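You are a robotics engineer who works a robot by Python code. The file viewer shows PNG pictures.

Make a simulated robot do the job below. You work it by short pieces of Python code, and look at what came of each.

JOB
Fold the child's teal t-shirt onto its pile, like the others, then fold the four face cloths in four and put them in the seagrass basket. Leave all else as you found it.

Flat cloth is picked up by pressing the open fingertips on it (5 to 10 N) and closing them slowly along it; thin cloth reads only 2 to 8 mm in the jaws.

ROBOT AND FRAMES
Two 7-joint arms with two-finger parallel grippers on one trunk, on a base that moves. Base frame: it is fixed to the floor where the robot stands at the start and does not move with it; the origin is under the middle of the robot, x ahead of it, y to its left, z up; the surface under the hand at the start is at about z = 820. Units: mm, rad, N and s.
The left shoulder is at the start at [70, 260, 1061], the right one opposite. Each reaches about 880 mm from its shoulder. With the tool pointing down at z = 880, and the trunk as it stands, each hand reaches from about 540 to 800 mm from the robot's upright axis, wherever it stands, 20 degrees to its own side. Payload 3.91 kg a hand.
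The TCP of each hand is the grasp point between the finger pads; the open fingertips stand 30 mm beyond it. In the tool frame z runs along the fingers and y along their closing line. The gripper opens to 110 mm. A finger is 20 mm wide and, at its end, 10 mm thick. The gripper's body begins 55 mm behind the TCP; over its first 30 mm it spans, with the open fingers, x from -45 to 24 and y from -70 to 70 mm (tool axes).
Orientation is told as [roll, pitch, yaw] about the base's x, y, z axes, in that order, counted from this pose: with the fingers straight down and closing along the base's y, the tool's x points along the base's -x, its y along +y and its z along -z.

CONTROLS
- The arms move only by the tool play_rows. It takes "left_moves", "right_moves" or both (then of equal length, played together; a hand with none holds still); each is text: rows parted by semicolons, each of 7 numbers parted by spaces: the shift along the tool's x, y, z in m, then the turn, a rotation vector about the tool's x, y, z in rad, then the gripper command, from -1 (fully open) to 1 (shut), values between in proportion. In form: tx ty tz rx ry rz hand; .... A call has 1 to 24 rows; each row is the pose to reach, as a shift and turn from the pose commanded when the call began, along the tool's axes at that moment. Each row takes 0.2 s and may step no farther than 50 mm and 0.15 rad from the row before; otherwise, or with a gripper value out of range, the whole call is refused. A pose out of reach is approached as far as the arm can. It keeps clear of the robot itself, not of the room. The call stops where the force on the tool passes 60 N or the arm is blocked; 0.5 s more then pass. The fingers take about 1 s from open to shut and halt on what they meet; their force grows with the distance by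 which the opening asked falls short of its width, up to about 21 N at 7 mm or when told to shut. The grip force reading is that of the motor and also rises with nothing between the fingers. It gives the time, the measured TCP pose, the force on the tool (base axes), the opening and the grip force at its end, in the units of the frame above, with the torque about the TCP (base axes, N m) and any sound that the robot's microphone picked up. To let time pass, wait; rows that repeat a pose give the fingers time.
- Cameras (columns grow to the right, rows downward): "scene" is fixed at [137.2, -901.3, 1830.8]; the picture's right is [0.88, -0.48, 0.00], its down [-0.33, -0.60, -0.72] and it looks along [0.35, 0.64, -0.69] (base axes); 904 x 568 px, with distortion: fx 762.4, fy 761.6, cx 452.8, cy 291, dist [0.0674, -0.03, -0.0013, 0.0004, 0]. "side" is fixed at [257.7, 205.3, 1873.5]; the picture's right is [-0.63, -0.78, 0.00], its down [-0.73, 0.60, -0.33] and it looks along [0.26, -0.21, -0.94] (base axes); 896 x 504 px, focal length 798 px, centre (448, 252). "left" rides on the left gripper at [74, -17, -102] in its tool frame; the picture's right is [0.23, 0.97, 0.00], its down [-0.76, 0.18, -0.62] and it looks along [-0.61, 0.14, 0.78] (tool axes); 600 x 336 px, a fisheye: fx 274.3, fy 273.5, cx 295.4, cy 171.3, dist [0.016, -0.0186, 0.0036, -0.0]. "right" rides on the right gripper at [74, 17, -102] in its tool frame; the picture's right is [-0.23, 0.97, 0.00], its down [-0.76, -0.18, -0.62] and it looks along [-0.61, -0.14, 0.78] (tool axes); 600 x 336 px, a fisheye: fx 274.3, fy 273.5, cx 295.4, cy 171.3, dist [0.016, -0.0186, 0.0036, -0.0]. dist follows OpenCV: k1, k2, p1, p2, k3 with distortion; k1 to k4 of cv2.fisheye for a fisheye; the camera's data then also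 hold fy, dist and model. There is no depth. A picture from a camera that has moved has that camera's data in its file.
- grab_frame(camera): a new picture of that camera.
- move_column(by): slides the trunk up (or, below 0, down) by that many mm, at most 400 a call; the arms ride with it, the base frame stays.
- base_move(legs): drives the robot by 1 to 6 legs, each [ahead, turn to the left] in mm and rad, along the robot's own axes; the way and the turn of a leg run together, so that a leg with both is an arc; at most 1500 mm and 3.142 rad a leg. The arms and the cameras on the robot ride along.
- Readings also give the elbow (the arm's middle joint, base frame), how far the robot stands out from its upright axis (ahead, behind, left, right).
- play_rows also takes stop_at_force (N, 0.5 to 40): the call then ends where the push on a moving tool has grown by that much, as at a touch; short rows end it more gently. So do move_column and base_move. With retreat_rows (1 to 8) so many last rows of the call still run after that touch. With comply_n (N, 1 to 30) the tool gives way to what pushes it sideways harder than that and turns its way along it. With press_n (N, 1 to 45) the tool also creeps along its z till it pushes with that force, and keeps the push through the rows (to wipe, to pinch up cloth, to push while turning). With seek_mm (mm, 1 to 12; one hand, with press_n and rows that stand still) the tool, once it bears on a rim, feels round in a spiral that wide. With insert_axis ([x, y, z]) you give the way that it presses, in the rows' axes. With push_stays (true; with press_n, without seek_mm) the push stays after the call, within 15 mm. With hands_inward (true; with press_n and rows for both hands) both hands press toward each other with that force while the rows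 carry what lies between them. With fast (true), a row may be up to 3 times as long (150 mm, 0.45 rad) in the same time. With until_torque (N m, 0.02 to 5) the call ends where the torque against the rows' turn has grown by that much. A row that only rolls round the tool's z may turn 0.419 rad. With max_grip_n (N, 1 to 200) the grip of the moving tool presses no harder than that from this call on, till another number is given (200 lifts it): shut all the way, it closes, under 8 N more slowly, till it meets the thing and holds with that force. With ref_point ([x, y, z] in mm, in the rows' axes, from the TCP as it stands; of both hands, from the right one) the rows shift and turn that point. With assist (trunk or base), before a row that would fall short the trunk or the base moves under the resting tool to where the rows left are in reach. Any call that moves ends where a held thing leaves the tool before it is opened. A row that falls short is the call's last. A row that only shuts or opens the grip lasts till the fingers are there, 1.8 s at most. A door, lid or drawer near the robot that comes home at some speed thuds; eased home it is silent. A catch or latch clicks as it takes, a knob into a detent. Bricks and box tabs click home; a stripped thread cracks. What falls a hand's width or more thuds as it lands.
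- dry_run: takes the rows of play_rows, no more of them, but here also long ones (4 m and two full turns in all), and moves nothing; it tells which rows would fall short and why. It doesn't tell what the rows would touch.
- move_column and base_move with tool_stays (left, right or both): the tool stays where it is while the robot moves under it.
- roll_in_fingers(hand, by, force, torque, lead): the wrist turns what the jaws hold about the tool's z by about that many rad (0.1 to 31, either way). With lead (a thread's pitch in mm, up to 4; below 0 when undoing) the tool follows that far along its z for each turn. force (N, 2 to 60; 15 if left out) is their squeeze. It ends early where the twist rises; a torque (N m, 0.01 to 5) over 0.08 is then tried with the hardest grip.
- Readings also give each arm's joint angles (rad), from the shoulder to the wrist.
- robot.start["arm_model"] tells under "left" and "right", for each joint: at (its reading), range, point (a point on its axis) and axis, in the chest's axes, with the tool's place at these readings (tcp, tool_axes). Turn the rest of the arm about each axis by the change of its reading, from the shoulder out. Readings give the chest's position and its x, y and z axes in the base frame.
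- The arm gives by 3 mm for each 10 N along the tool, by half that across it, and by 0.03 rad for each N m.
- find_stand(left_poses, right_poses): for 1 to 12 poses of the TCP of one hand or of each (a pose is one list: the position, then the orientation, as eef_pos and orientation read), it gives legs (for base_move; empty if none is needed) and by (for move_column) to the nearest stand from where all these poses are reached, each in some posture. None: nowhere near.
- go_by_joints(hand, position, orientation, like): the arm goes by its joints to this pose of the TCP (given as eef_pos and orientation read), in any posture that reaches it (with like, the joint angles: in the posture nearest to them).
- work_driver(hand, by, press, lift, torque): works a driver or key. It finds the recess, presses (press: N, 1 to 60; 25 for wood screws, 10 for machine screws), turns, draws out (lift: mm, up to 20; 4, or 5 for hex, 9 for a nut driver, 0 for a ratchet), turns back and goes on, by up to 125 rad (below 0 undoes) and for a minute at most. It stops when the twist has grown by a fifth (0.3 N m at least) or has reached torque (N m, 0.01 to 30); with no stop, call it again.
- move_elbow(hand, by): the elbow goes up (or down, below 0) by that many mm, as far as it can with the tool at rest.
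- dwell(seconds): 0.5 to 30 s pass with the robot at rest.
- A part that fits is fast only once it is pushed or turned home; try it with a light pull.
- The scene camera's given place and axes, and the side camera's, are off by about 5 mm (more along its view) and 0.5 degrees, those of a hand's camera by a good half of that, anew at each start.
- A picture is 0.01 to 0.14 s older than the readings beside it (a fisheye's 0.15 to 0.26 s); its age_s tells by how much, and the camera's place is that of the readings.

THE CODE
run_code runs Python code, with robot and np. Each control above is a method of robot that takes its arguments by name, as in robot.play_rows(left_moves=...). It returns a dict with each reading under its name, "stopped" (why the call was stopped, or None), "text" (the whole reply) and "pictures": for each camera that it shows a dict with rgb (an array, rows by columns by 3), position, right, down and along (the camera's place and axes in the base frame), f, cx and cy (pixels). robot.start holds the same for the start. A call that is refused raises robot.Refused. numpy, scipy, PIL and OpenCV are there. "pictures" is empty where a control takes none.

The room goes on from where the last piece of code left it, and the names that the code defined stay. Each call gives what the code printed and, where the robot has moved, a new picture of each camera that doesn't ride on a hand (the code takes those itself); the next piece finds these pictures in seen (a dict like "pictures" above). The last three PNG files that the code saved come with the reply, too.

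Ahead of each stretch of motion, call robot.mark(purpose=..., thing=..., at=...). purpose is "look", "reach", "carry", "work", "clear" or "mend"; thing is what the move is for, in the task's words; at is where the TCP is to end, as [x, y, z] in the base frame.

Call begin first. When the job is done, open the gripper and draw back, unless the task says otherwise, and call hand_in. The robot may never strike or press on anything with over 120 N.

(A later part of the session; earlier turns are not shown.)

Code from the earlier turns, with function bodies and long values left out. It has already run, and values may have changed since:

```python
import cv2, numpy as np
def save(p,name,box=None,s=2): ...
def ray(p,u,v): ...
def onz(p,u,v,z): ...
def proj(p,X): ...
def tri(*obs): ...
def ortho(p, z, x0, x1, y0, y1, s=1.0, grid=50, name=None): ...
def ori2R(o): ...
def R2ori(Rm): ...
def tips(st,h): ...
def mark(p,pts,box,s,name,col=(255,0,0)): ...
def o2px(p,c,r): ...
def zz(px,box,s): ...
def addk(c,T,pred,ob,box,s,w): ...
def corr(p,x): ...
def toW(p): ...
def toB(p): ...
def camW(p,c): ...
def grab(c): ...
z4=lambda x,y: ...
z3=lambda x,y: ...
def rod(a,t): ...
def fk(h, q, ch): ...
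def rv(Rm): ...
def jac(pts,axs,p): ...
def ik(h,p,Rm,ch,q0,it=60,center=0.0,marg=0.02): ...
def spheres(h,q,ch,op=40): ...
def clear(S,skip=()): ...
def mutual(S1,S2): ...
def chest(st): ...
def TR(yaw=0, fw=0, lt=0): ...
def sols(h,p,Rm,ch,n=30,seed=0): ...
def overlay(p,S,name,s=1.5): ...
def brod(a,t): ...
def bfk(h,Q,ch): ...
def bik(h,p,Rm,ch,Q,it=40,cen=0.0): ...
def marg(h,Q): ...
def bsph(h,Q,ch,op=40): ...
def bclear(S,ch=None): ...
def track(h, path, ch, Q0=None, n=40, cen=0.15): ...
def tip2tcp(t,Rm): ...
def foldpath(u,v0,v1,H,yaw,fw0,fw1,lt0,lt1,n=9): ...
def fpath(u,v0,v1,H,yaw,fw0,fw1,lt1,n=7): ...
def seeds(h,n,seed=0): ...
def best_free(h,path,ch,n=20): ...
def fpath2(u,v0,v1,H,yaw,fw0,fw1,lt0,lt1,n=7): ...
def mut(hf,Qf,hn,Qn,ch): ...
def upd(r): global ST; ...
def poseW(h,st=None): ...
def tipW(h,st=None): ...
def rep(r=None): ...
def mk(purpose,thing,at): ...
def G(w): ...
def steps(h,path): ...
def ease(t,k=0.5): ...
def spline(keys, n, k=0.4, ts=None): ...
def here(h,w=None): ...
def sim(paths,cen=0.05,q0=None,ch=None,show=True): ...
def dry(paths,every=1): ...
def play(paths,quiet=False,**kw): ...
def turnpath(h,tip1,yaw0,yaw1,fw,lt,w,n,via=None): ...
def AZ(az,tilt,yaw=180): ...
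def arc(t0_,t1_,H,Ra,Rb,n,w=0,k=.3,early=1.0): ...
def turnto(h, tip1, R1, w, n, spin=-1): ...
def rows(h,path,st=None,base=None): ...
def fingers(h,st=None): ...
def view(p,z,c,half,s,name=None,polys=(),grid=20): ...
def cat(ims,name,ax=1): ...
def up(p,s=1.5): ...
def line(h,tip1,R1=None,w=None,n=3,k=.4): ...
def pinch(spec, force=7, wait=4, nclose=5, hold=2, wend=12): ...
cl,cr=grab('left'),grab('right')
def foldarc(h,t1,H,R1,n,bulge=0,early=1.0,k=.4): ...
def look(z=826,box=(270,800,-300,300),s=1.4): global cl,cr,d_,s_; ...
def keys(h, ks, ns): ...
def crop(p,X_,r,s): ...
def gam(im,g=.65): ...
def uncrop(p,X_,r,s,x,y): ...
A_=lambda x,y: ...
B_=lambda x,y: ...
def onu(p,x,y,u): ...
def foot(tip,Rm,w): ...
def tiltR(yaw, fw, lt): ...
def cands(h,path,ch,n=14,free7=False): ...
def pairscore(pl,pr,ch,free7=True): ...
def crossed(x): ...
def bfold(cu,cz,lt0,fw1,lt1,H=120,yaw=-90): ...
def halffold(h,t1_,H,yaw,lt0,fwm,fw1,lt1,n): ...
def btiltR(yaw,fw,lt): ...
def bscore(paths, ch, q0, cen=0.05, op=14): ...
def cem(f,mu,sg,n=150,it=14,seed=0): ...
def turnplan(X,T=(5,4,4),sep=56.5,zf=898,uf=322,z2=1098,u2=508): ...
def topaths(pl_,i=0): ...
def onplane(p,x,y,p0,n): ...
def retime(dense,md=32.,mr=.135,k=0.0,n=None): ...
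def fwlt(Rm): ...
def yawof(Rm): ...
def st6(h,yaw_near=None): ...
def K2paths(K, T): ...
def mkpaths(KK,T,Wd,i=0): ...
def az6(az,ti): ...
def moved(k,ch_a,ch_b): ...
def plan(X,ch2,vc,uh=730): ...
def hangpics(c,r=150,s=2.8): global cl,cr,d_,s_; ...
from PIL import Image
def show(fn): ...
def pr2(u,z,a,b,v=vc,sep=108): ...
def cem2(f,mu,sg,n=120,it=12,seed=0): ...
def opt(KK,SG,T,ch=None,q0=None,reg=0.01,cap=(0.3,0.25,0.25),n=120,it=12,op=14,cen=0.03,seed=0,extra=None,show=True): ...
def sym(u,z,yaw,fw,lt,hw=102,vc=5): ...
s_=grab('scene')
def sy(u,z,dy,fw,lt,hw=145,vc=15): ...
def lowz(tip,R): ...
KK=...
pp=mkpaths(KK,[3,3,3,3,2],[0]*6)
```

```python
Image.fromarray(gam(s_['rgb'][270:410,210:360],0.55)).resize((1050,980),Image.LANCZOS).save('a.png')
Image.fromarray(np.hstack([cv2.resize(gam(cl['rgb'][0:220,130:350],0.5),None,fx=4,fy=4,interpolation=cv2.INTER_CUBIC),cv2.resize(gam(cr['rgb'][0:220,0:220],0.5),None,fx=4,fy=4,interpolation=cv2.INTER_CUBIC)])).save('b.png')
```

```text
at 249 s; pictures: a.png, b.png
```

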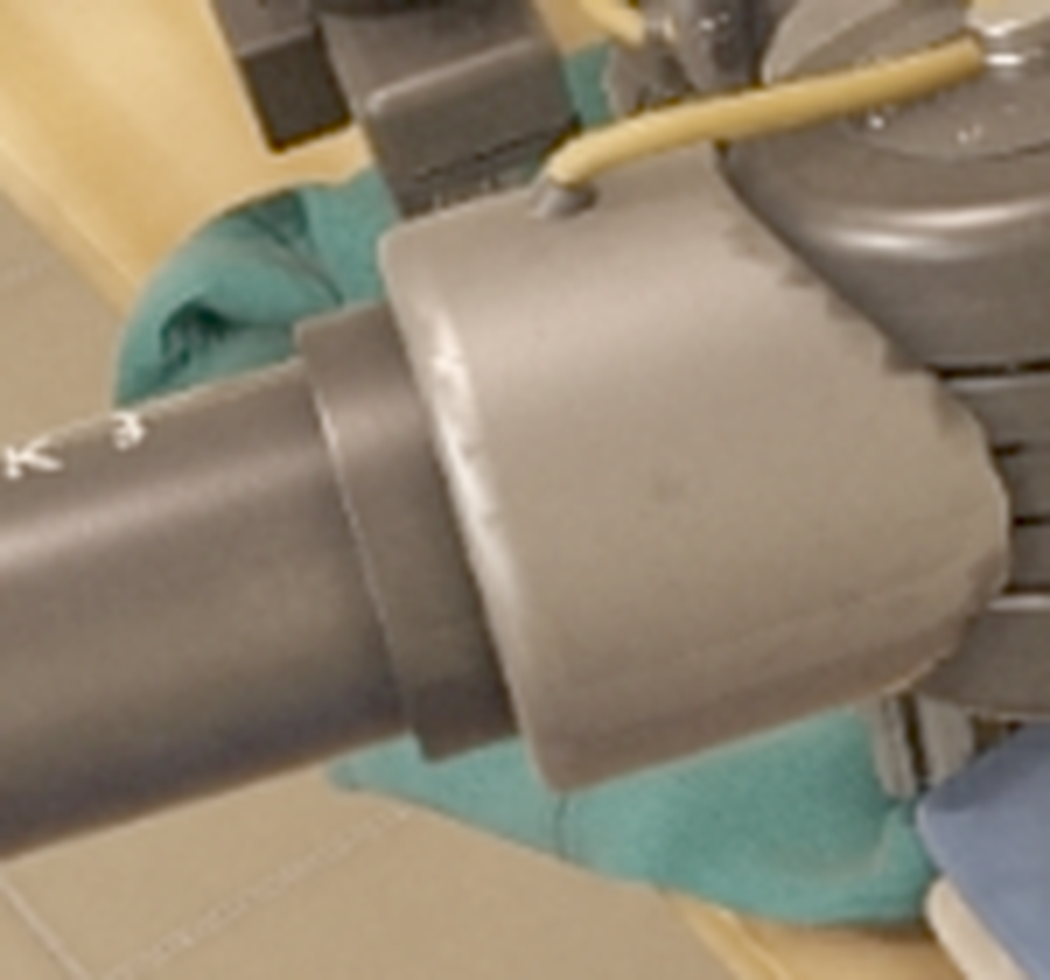

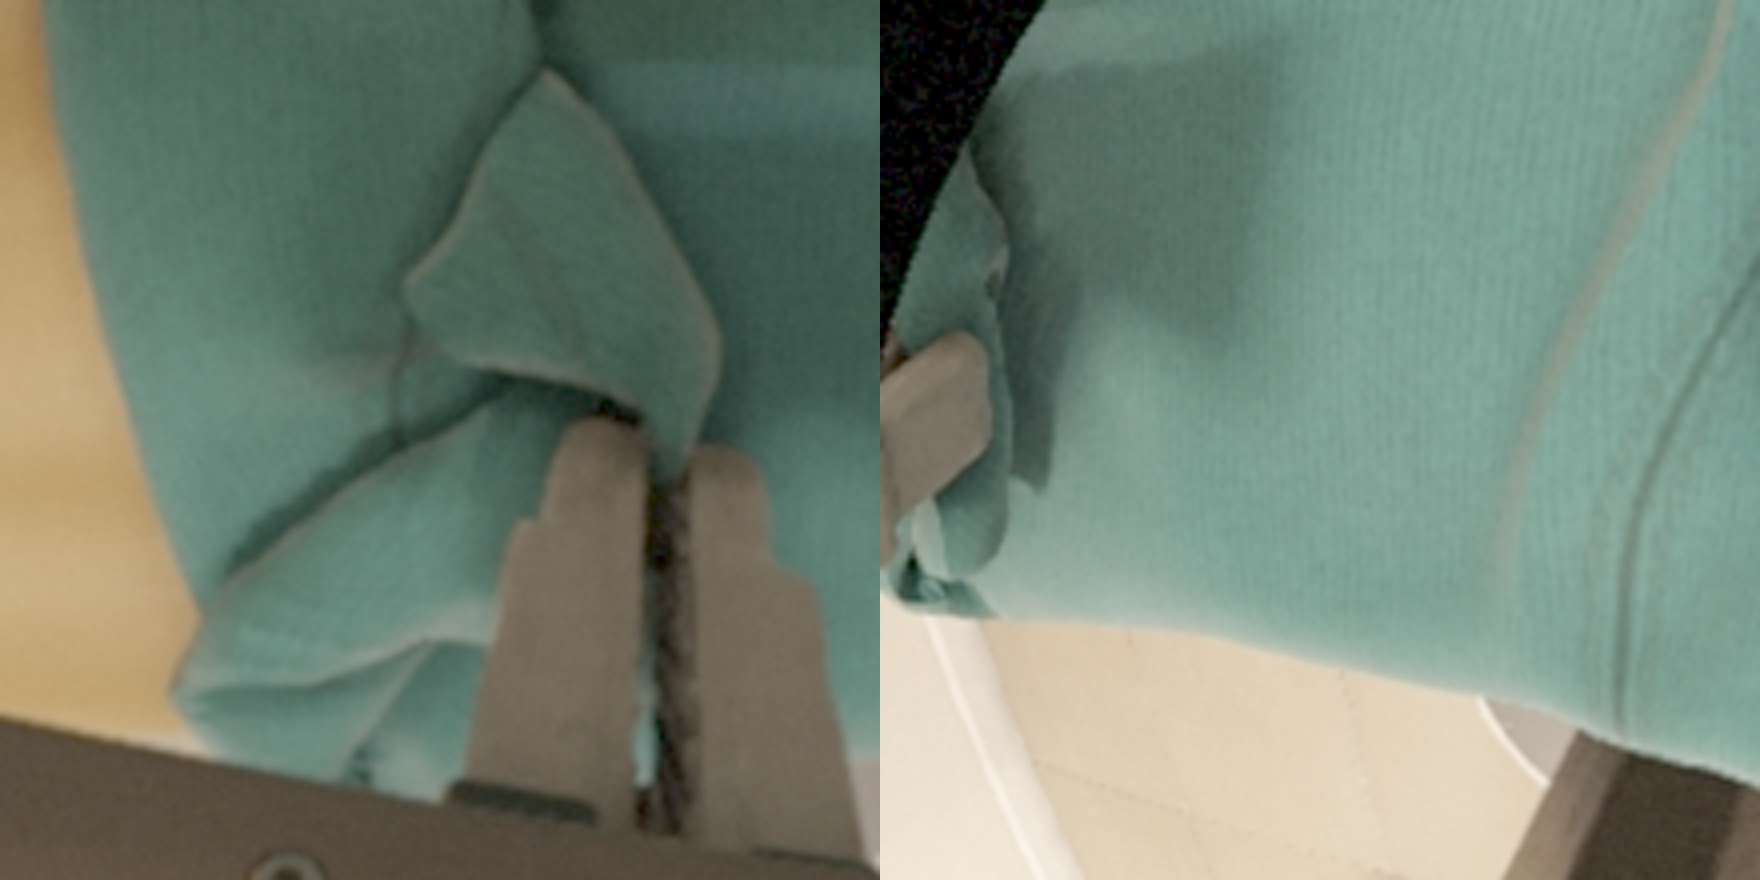

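```python
kl=st6('left',165); kr=st6('right',207)
KK={'left':np.array([kl,[338,10,843,165,4,0],[322,-28,842,165,4,-6],[322,-22,880,165,4,-10]],float)}
pp=mkpaths(KK,[2,3,2],[0,34,40,36]); pp['left']=[(t,R,max(w,30)) for t,R,w in pp['left']]
sim({'left':pp['left'],'right':[here('right',0)]*7},0.03)
mk('clear','teal t-shirt left sleeve',(320,-17,910))
play(pp)
KK={'left':np.array([st6('left',165),[345,80,930,168,8,-12],[400,200,950,175,14,-14],[420,235,945,178,16,-14],[425,240,945,180,16,-14]],float),
    'right':np.array([kr,[338,-152,892,206,3,6],[337,-80,922,204,4,4],[337,-10,894,202,4,0],[337,18,853,200,4,0]],float)}
pp=mkpaths(KK,[3,3,3,2],{'left':[36,32,32,32,32],'right':[0]*5}); print([steps(h,pp[h]) for h in pp]); sim(pp,0.03)
look(z=832,box=(200,700,-250,250),s=1.7)
```

```text
left end q [ 1.73  0.05 -1.87  1.72 -1.09  0.02 -0.14] margin 0.28 at 0 clear 92.0 4 (77, 'counter/finger') err 0.0 at 2
right end q [ 1.69  0.43 -1.99  1.84 -1.16 -0.03 -0.66] margin 0.26 at 0 clear 30.0 0 (15, 'pile/finger') err 0.0 at 0
 mutual (27, 'body/body')
t 250.9 stopped None chest [-162.4    8.  1190.8] -0.4
  left tip [322.8 -22.2 880.6] z [ 0.07 -0.17 -0.98] y [-0.26 -0.96  0.15] op 36.1 gf 0.0 F [0.7 0.  0.4] q [ 1.71  0.05 -1.85  1.72 -1.12  0.01 -0.14] (115, 'counter/finger')
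  right tip [ 339.6 -177.5  832.6] z [ 0.04  0.01 -1.  ] y [ 0.45 -0.89  0.  ] op 3.6 gf 20.3 F [ 0.  -0.3  0. ] q [ 1.65  0.44 -1.94  1.83 -1.21 -0.05 -0.67] (28, 'pile/finger')
[(np.float64(51.0), np.float64(0.061)), (np.float64(29.4), np.float64(0.047))]
left end q [ 1.85  0.72 -1.92  1.83 -1.03  0.02 -0.44] margin 0.35 at 0 clear 132.0 0 (134, 'counter/finger') err 0.0 at 3
right end q [ 1.72 -0.08 -1.97  1.56 -1.17  0.08 -0.29] margin 0.24 at 7 clear 52.0 0 (37, 'pile/finger') err 0.0 at 10
 mutual (82, 'body/body')
at 251 s; pictures: scene, side, a.png, b.png
```

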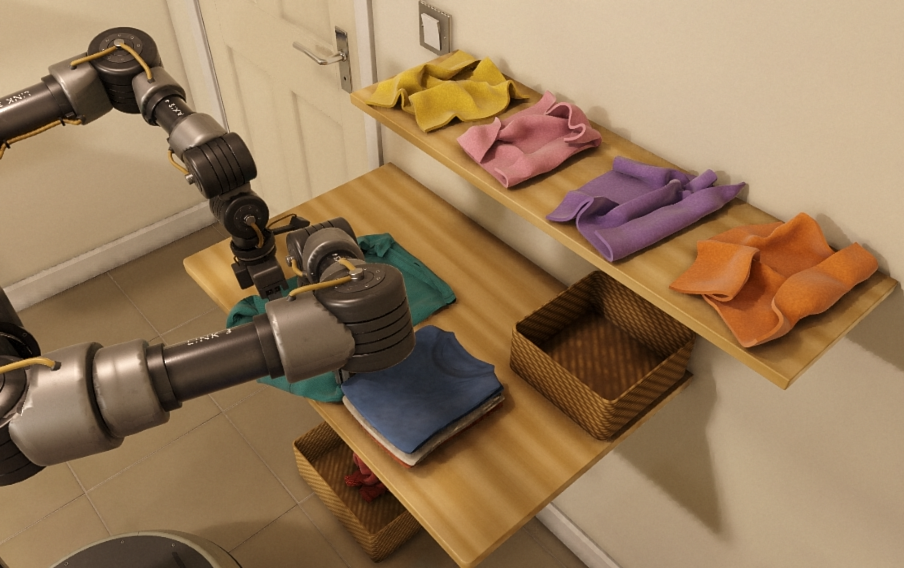

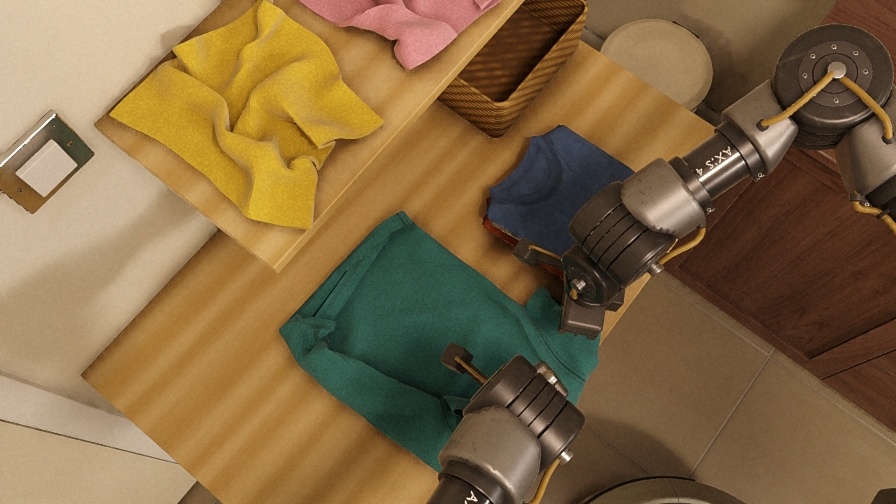

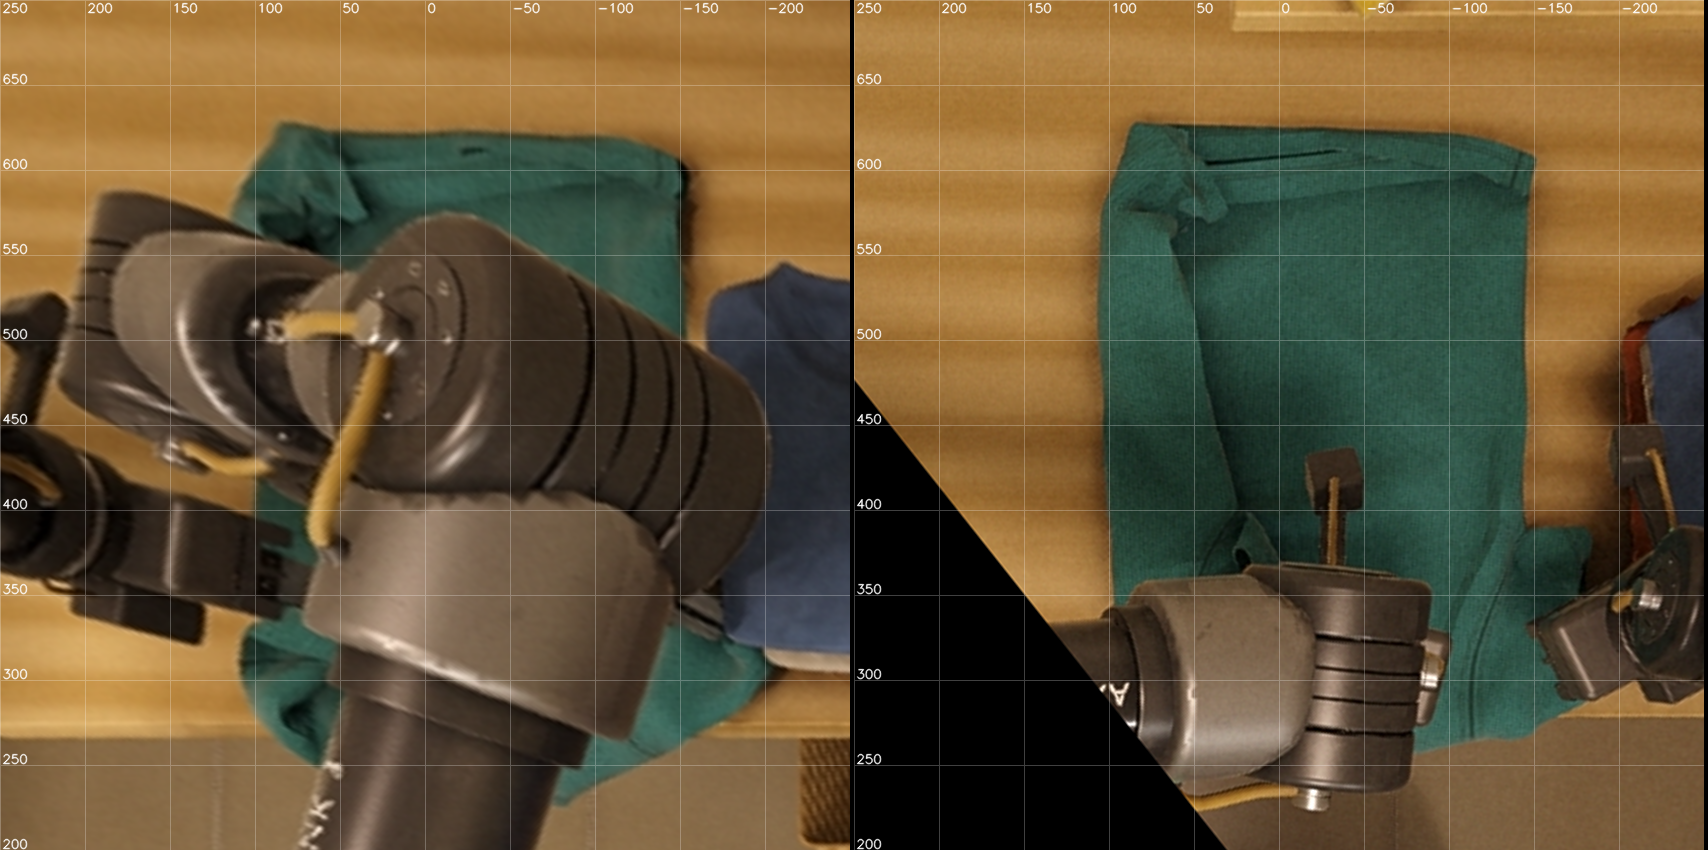

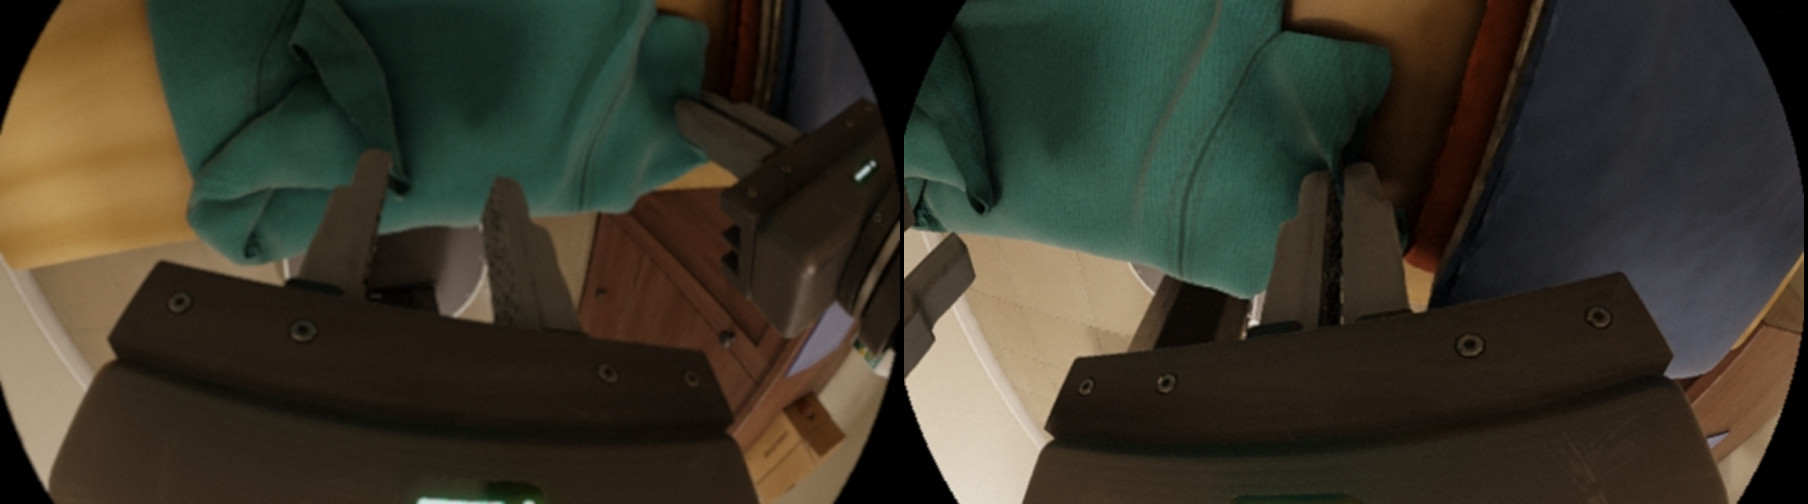

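```python
KK={'left':np.array([st6('left',165),[345,70,925,168,8,-12],[400,185,950,175,14,-14],[430,230,945,178,18,-14],[440,235,942,180,20,-14]],float),
    'right':np.array([kr,[336,-153,890,203,3,6],[333,-84,922,182,4,4],[335,-14,896,160,4,2],[338,16,854,150,4,0]],float)}
pp=mkpaths(KK,[3,3,3,3],{'left':[36,32,32,32,32],'right':[0]*5}); print([steps(h,pp[h]) for h in pp]); sim(pp,0.03)
assert max(steps(h,pp[h])[0] for h in pp)<50 and max(steps(h,pp[h])[1] for h in pp)<0.15
mk('work','teal t-shirt right sleeve',(336,16,884))
play(pp)
look(z=832,box=(200,700,-250,250),s=1.7)
```

```text
[(np.float64(48.7), np.float64(0.06)), (np.float64(28.7), np.float64(0.142))]
left end q [ 1.83  0.71 -1.92  1.83 -0.99 -0.06 -0.45] margin 0.35 at 0 clear 131.0 0 (131, 'counter/finger') err 0.0 at 3
right end q [ 1.7  -0.06 -1.93  1.56 -1.21  0.06  0.57] margin 0.22 at 6 clear 51.0 0 (36, 'pile/finger') err 0.0 at 11
 mutual (78, 'body/body')
t 253.7 stopped None chest [-162.5    8.6 1189.7] -0.4
  left tip [440.3 235.4 941.2] z [ 0.33 -0.23 -0.91] y [-0.04 -0.97  0.23] op 33.1 gf 0.1 F [0.6 0.1 0.6] q [ 1.81  0.72 -1.88  1.82 -1.02 -0.06 -0.46] (170, 'counter/finger')
  right tip [338.5  16.6 854.4] z [ 0.07  0.   -1.  ] y [-0.5  -0.87 -0.04] op 3.5 gf 21.5 F [-0.1 -0.1  0.3] q [ 1.7  -0.06 -1.92  1.56 -1.22  0.05  0.56] (92, 'counter/finger')
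at 254 s; pictures: scene, side, a.png, b.png
```

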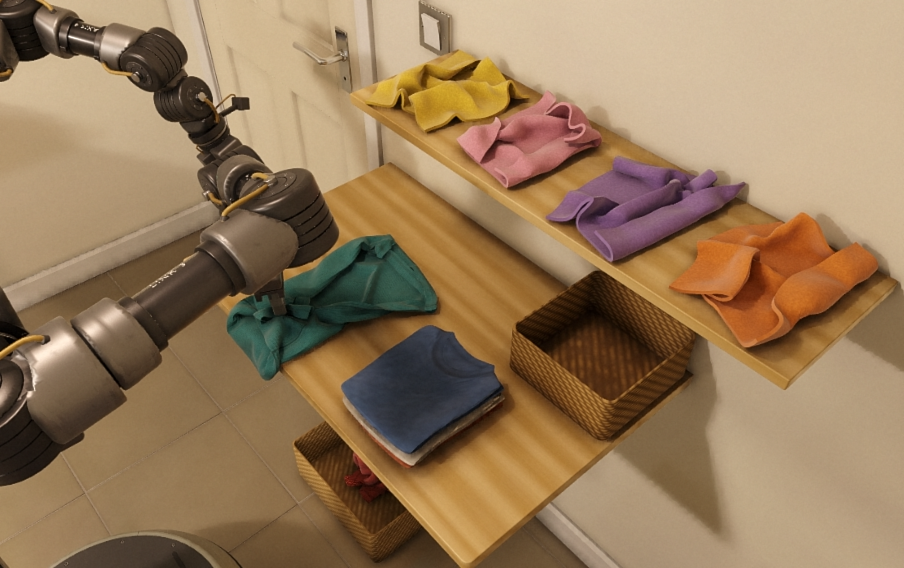

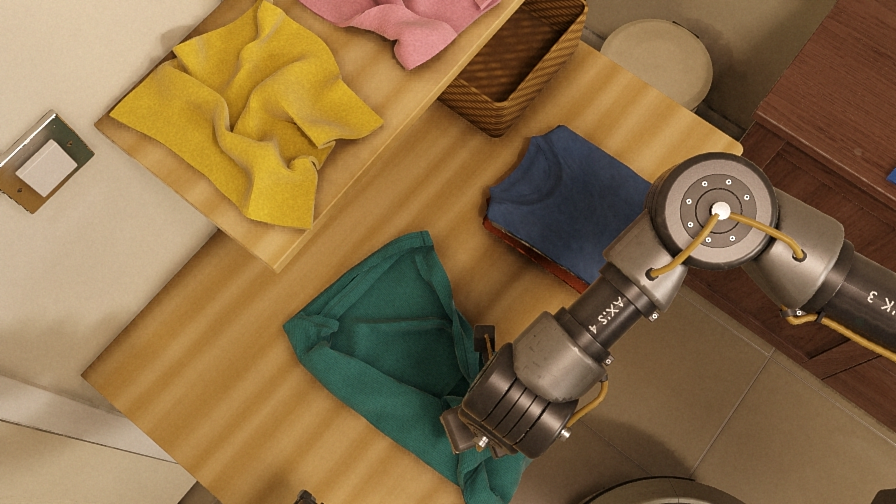

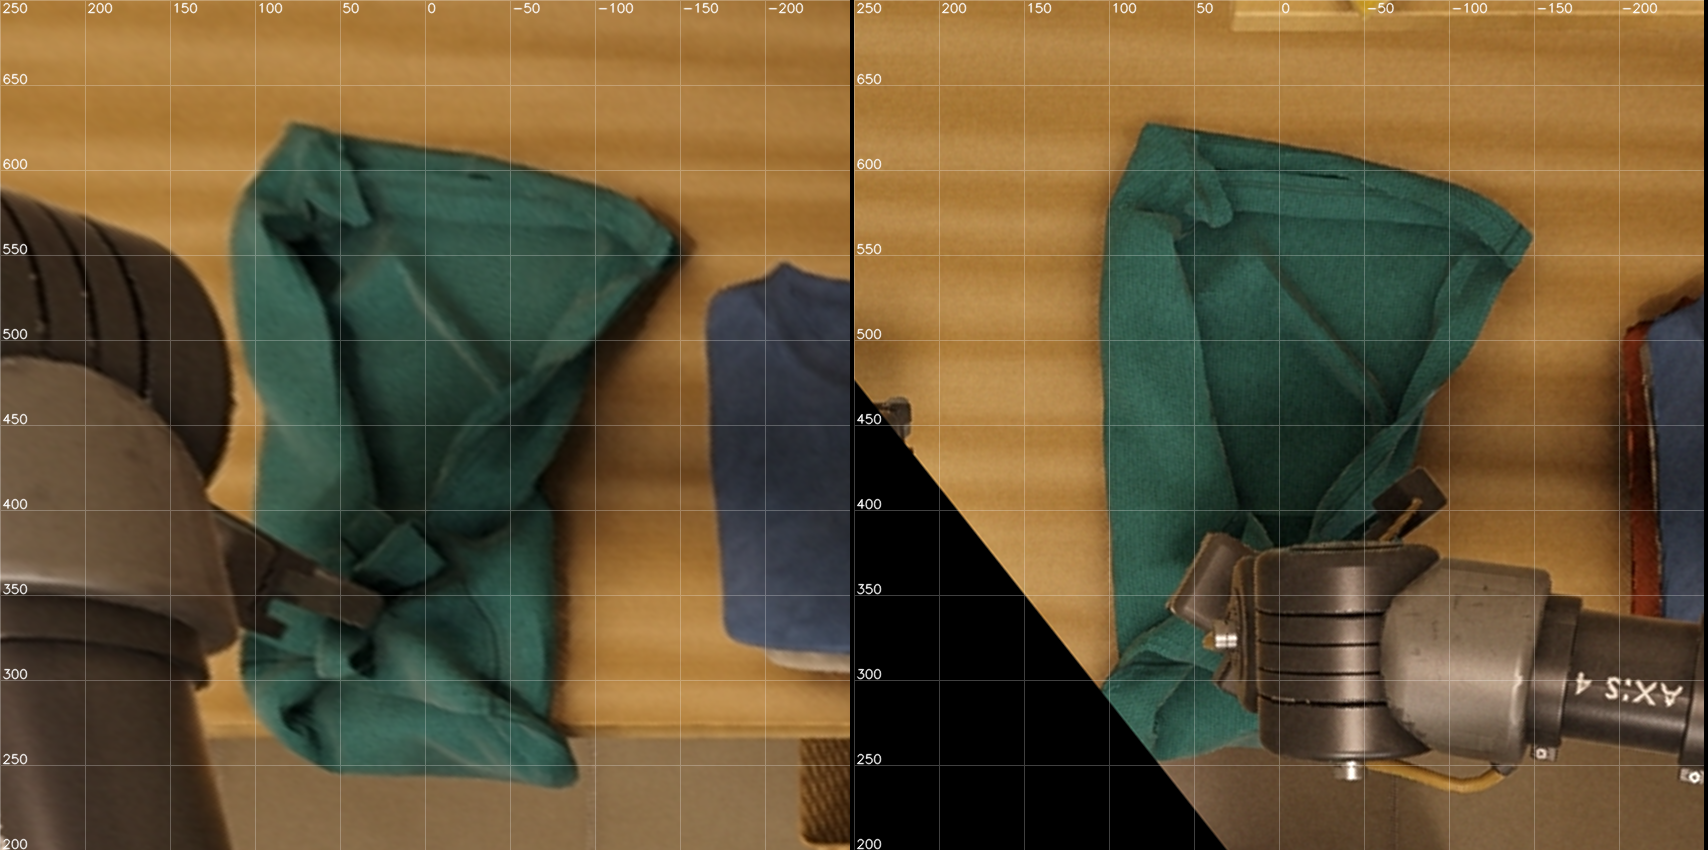

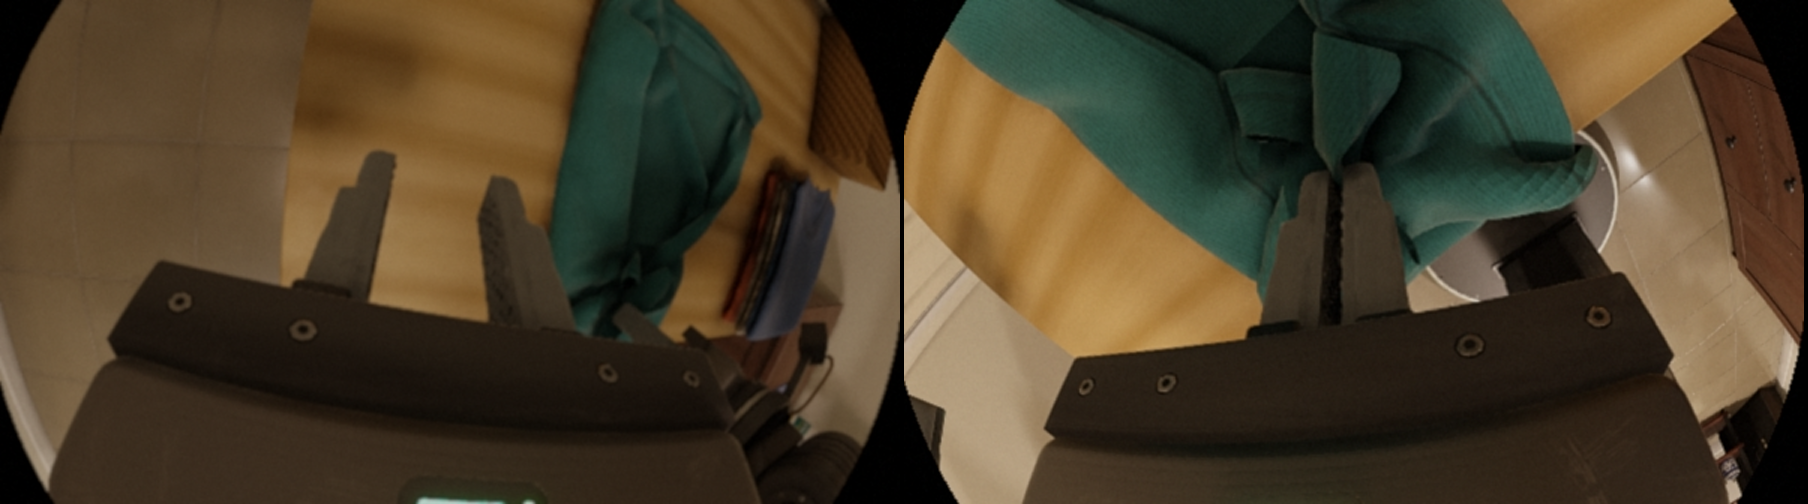

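```python
kr=st6('right',150)
fa,la=az6(-30,26)
KK={'right':np.array([kr,[336,20,851,150,4,0],[322,50,850,150,4,4],[330,46,890,150,6,4],[450,-60,915,150,16,-2],[548,-120,885,150,fa,la]],float)}
pp=mkpaths(KK,[2,3,2,5,5],[0,34,38,34,28,26]); pp['right']=[(t,R,max(w,26)) for t,R,w in pp['right']]
print([steps(h,pp[h]) for h in pp]); sim(pp,0.03)
mk('reach','teal t-shirt right hem corner',(537,-113,912))
play(pp)
look(z=828,box=(200,700,-250,250),s=1.7)
cat([gam(np.array(view(cr,826,(560,-115),70,6)),0.55)],'c.png')
```

```text
[(np.float64(38.4), np.float64(0.049))]
right end q [ 1.76 -0.06 -2.25  1.05 -1.09  0.04  0.12] margin 0.25 at 0 clear 59.0 16 (59, 'shelf/w5') err 0.0 at 16
t 257.9 stopped None chest [-162.5    8.5 1189.9] -0.4
  left tip [440.3 235.1 941.1] z [ 0.33 -0.23 -0.91] y [-0.04 -0.97  0.23] op 33.1 gf 0.0 F [0.9 0.2 0.4] q [ 1.81  0.72 -1.88  1.82 -1.02 -0.06 -0.46] (170, 'counter/finger')
  right tip [ 548.3 -121.4  884.6] z [ 0.37 -0.22 -0.9 ] y [-0.5  -0.87  0.  ] op 27.4 gf 0.1 F [-0.6 -0.4  0.3] q [ 1.72 -0.04 -2.16  1.01 -1.16 -0.01  0.05] (54, 'shelf/w5')
at 258 s; pictures: scene, side, a.png, b.png, c.png
```

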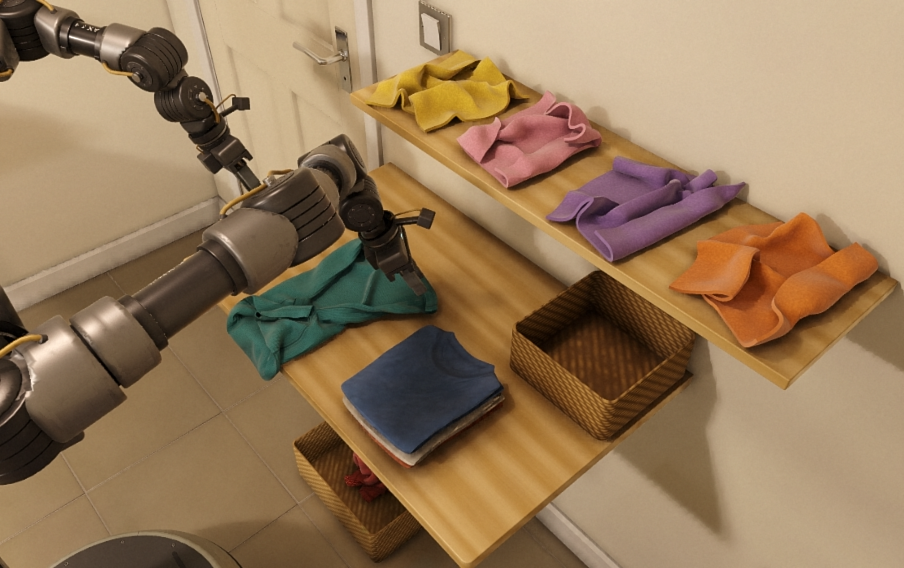

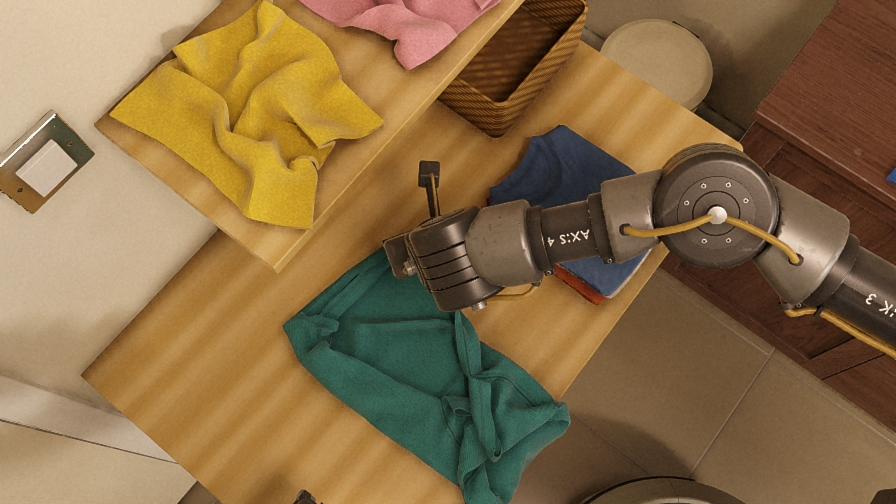

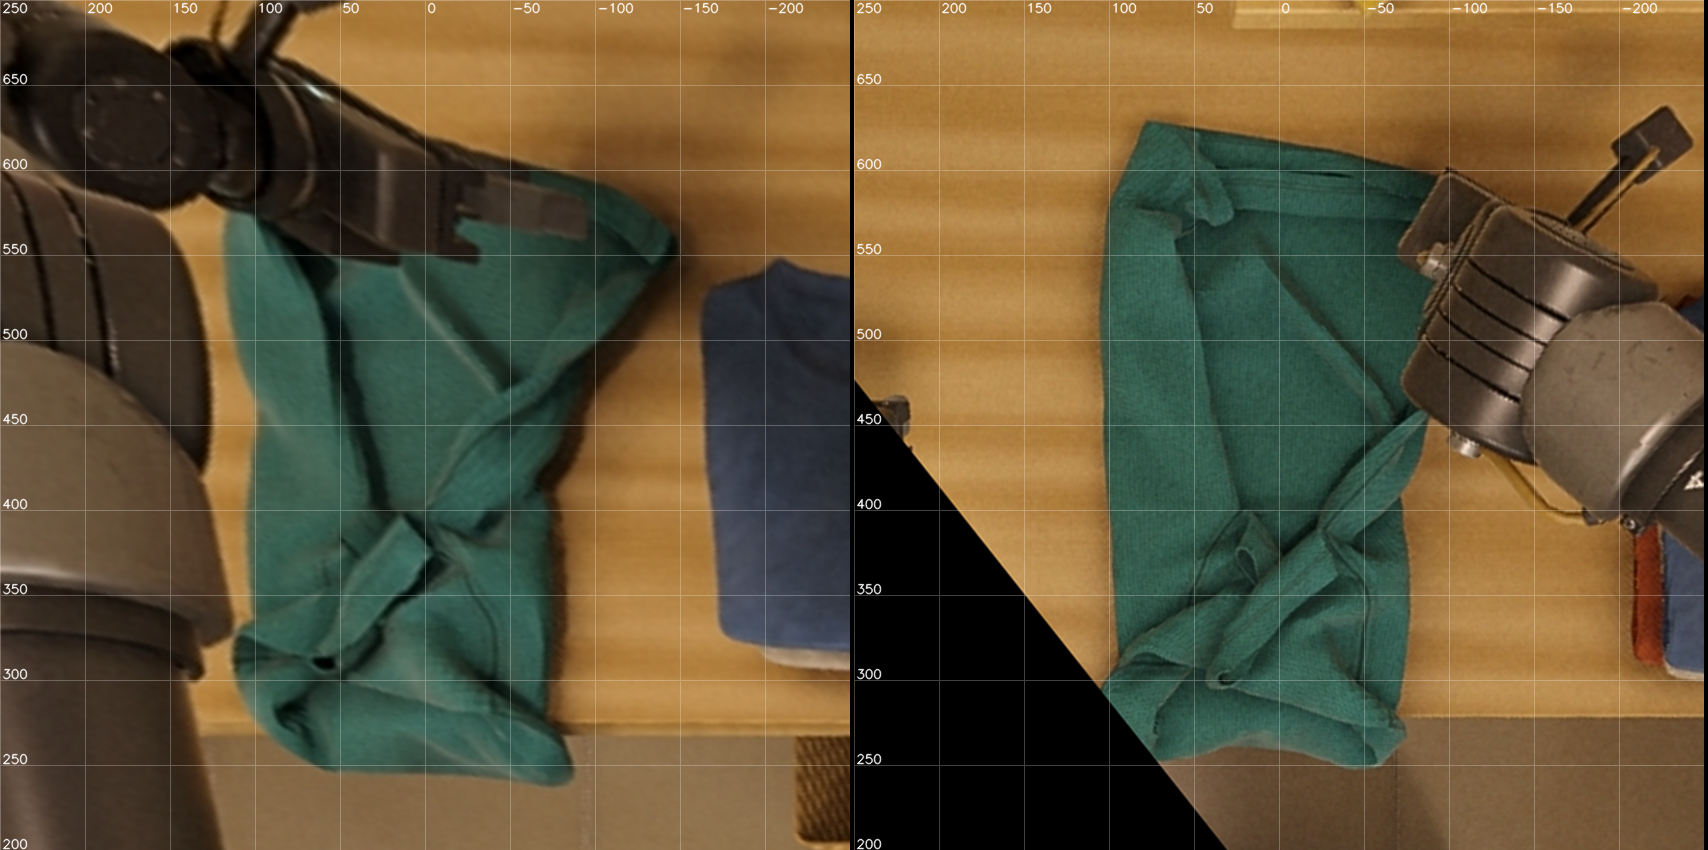

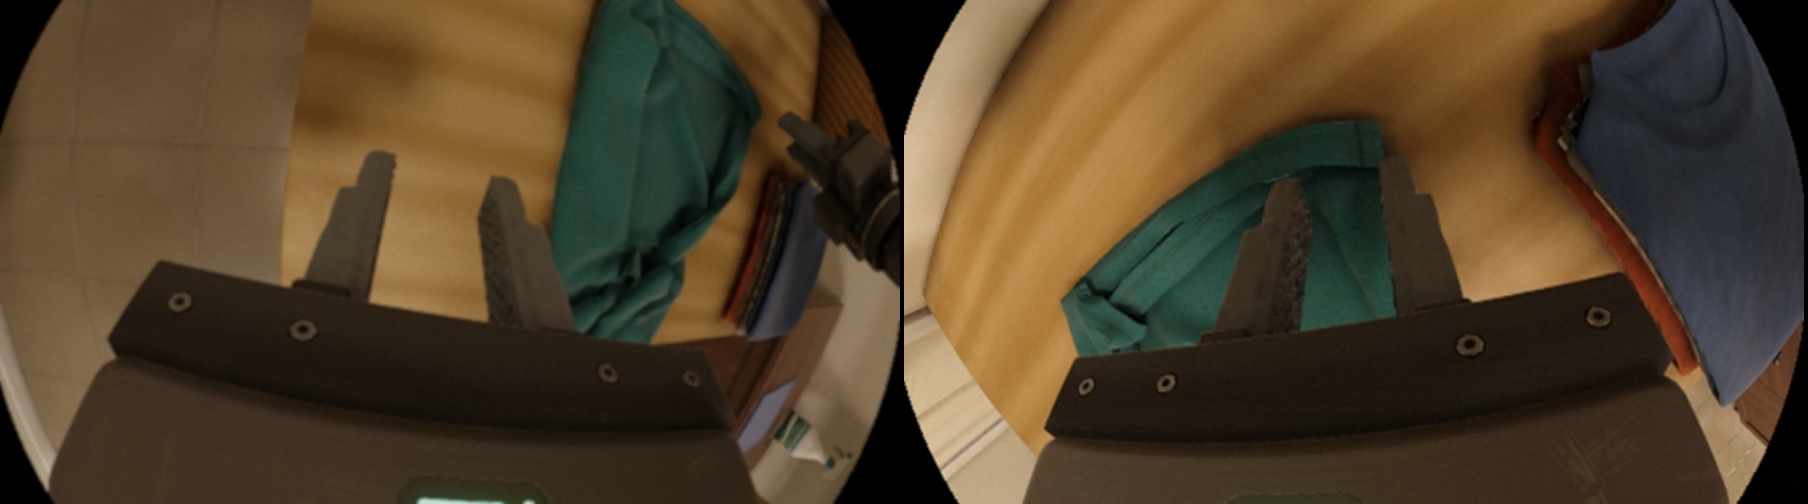

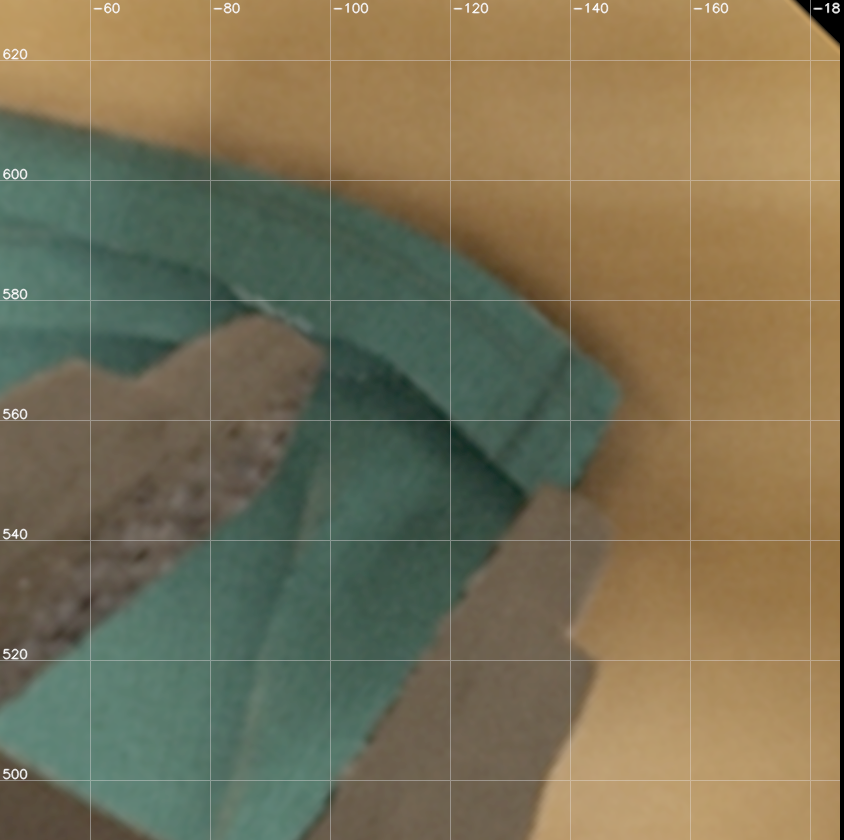

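```python
R_=AZ(-31,25); tr=np.array([542,-108,835.])
play({'right':line('right',tr,R_,26,n=3)})
pinch({'right':-1},force=7)
look(z=828,box=(200,700,-250,250),s=1.2)
```

```text
t 258.9 stopped None chest [-162.5    8.5 1189.9] -0.4
  left tip [440.3 235.2 941.1] z [ 0.33 -0.23 -0.91] y [-0.04 -0.97  0.23] op 33.1 gf 0.0 F [0.8 0.  0.3] q [ 1.81  0.72 -1.88  1.82 -1.02 -0.06 -0.46] (170, 'counter/finger')
  right tip [ 541.4 -108.3  834.1] z [ 0.36 -0.22 -0.91] y [-0.52 -0.86  0.  ] op 27.4 gf 0.0 F [-0.6 -0.4  0.4] q [ 1.63 -0.09 -2.18  0.94 -1.12 -0.04  0.07] (66, 'shelf/w5')
t 261.8 stopped None chest [-163.4    8.4 1189.9] -0.4
  left tip [439.6 235.  941.5] z [ 0.33 -0.23 -0.91] y [-0.04 -0.97  0.23] op 33.1 gf 0.1 F [0.5 0.1 0.3] q [ 1.81  0.72 -1.88  1.82 -1.02 -0.06 -0.46] (170, 'counter/finger')
  right tip [ 551.7 -101.1  826.8] z [ 0.36 -0.22 -0.9 ] y [-0.52 -0.85  0.  ] op 4.8 gf 5.7 F [-1.1 -1.9  7.3] q [ 1.59 -0.14 -2.2   0.81 -1.11 -0.    0.02] (60, 'counter/finger')
at 262 s; pictures: scene, side, a.png, b.png
```

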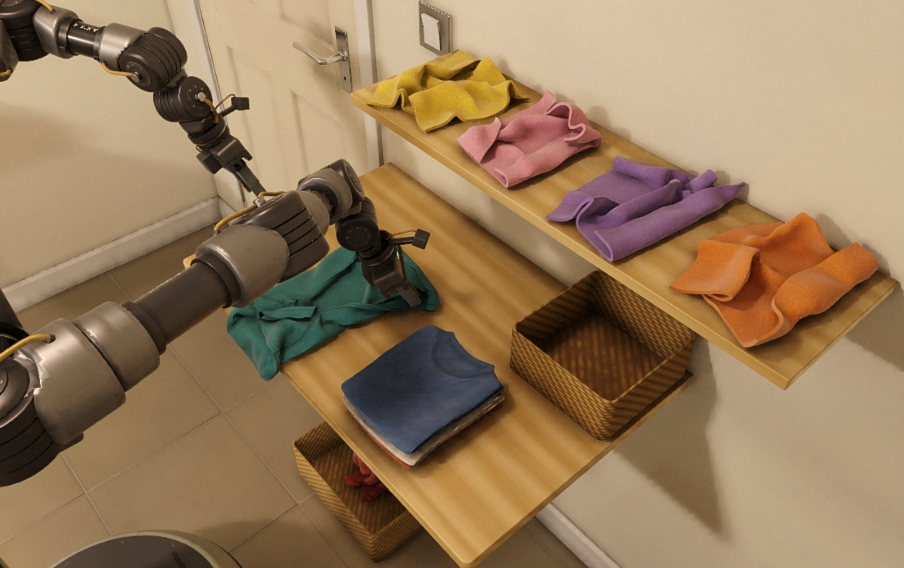

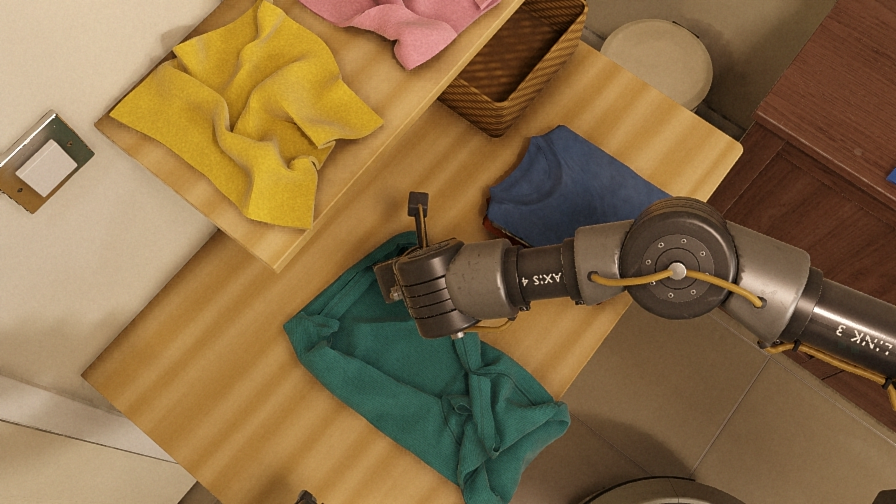

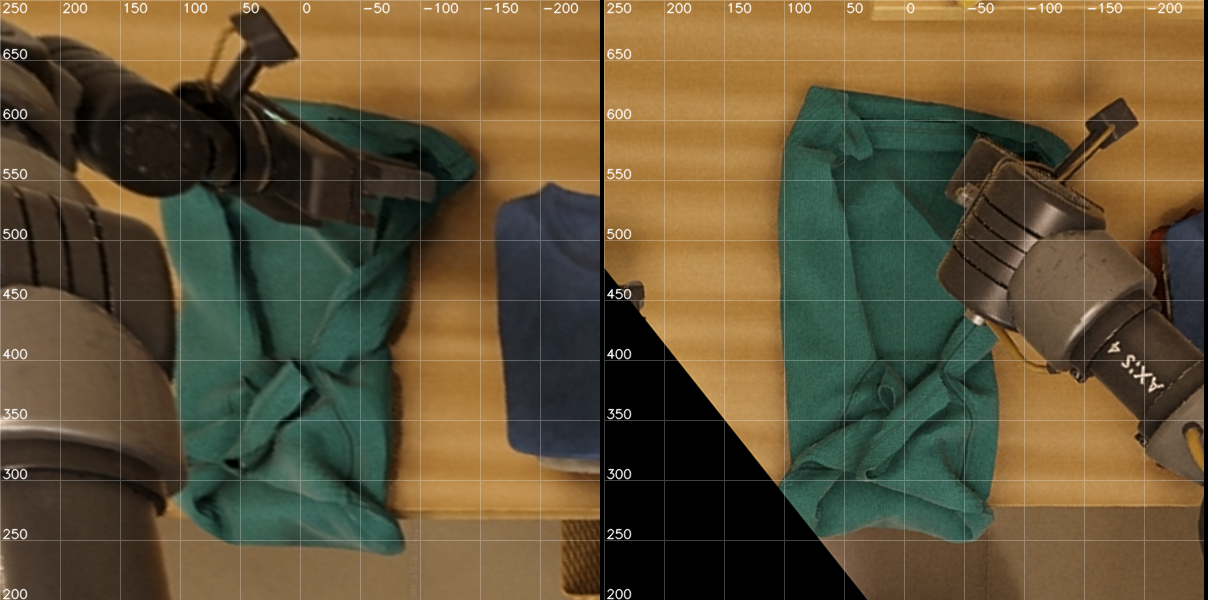

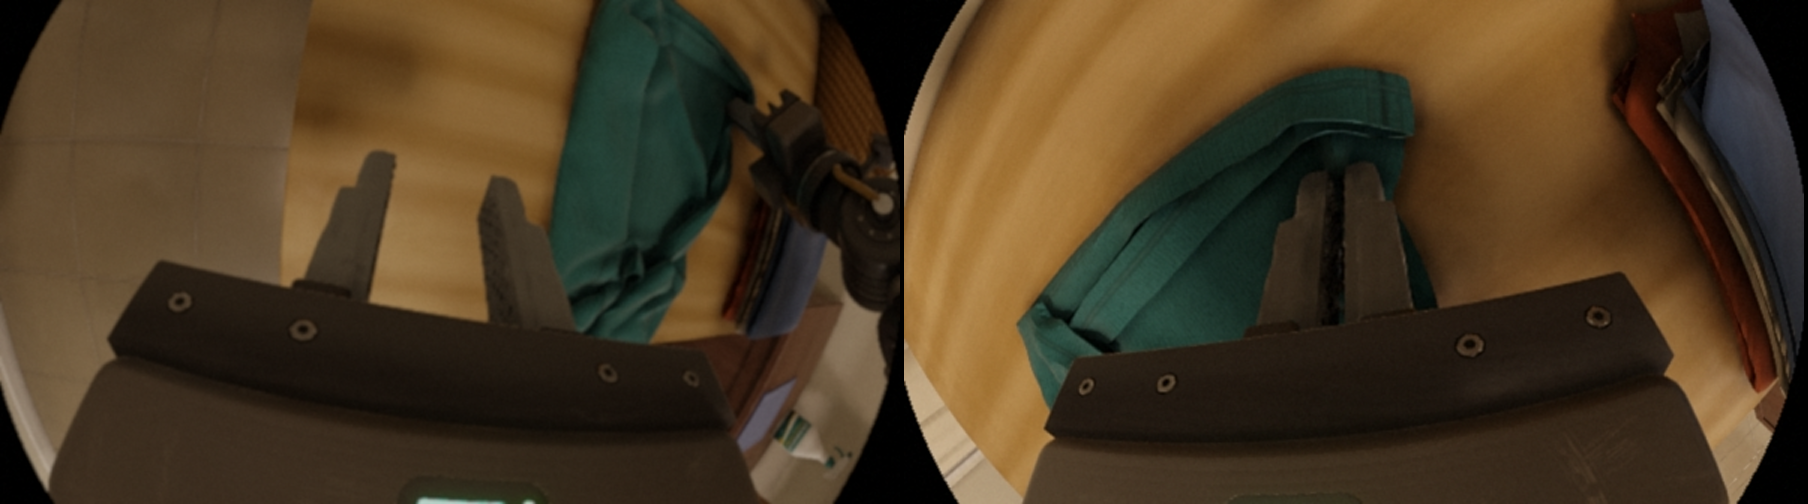

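```python
kr=st6('right',149)
KK={'right':np.array([kr,[566,-104,868,156,26,-12],[580,-68,888,168,30,-10],[587,-26,868,178,32,-8],[588,-14,848,180,32,-6]],float)}
pp=mkpaths(KK,[3,3,3,2],[0]*5); print([steps(h,pp[h]) for h in pp]); sim(pp,0.03); dry(pp)
mk('work','teal t-shirt right hem corner',(572,-11,873))
play(pp)
look(z=828,box=(200,700,-250,250),s=1.7)
```

```text
[(np.float64(17.3), np.float64(0.075))]
right end q [ 1.59 -0.26 -2.25  0.7  -0.93 -0.02 -0.45] margin 0.14 at 10 clear 53.0 2 (53, 'shelf/w5') err 0.0 at 10
dry: every row is in reach
t 264.3 stopped None chest [-162.4    8.5 1191.1] -0.4
  left tip [440.4 235.  941.1] z [ 0.33 -0.23 -0.91] y [-0.04 -0.97  0.23] op 33.1 gf 0.0 F [0.7 0.3 0.4] q [ 1.81  0.72 -1.88  1.82 -1.02 -0.07 -0.46] (170, 'counter/finger')
  right tip [587.8 -13.7 844.8] z [ 0.53 -0.09 -0.85] y [-0.03 -1.    0.09] op 4.5 gf 5.5 F [-0.5 -0.5  0.2] q [ 1.54 -0.23 -2.07  0.66 -0.99 -0.15 -0.58] (66, 'shelf/w5')
at 264 s; pictures: scene, side, a.png, b.png
```

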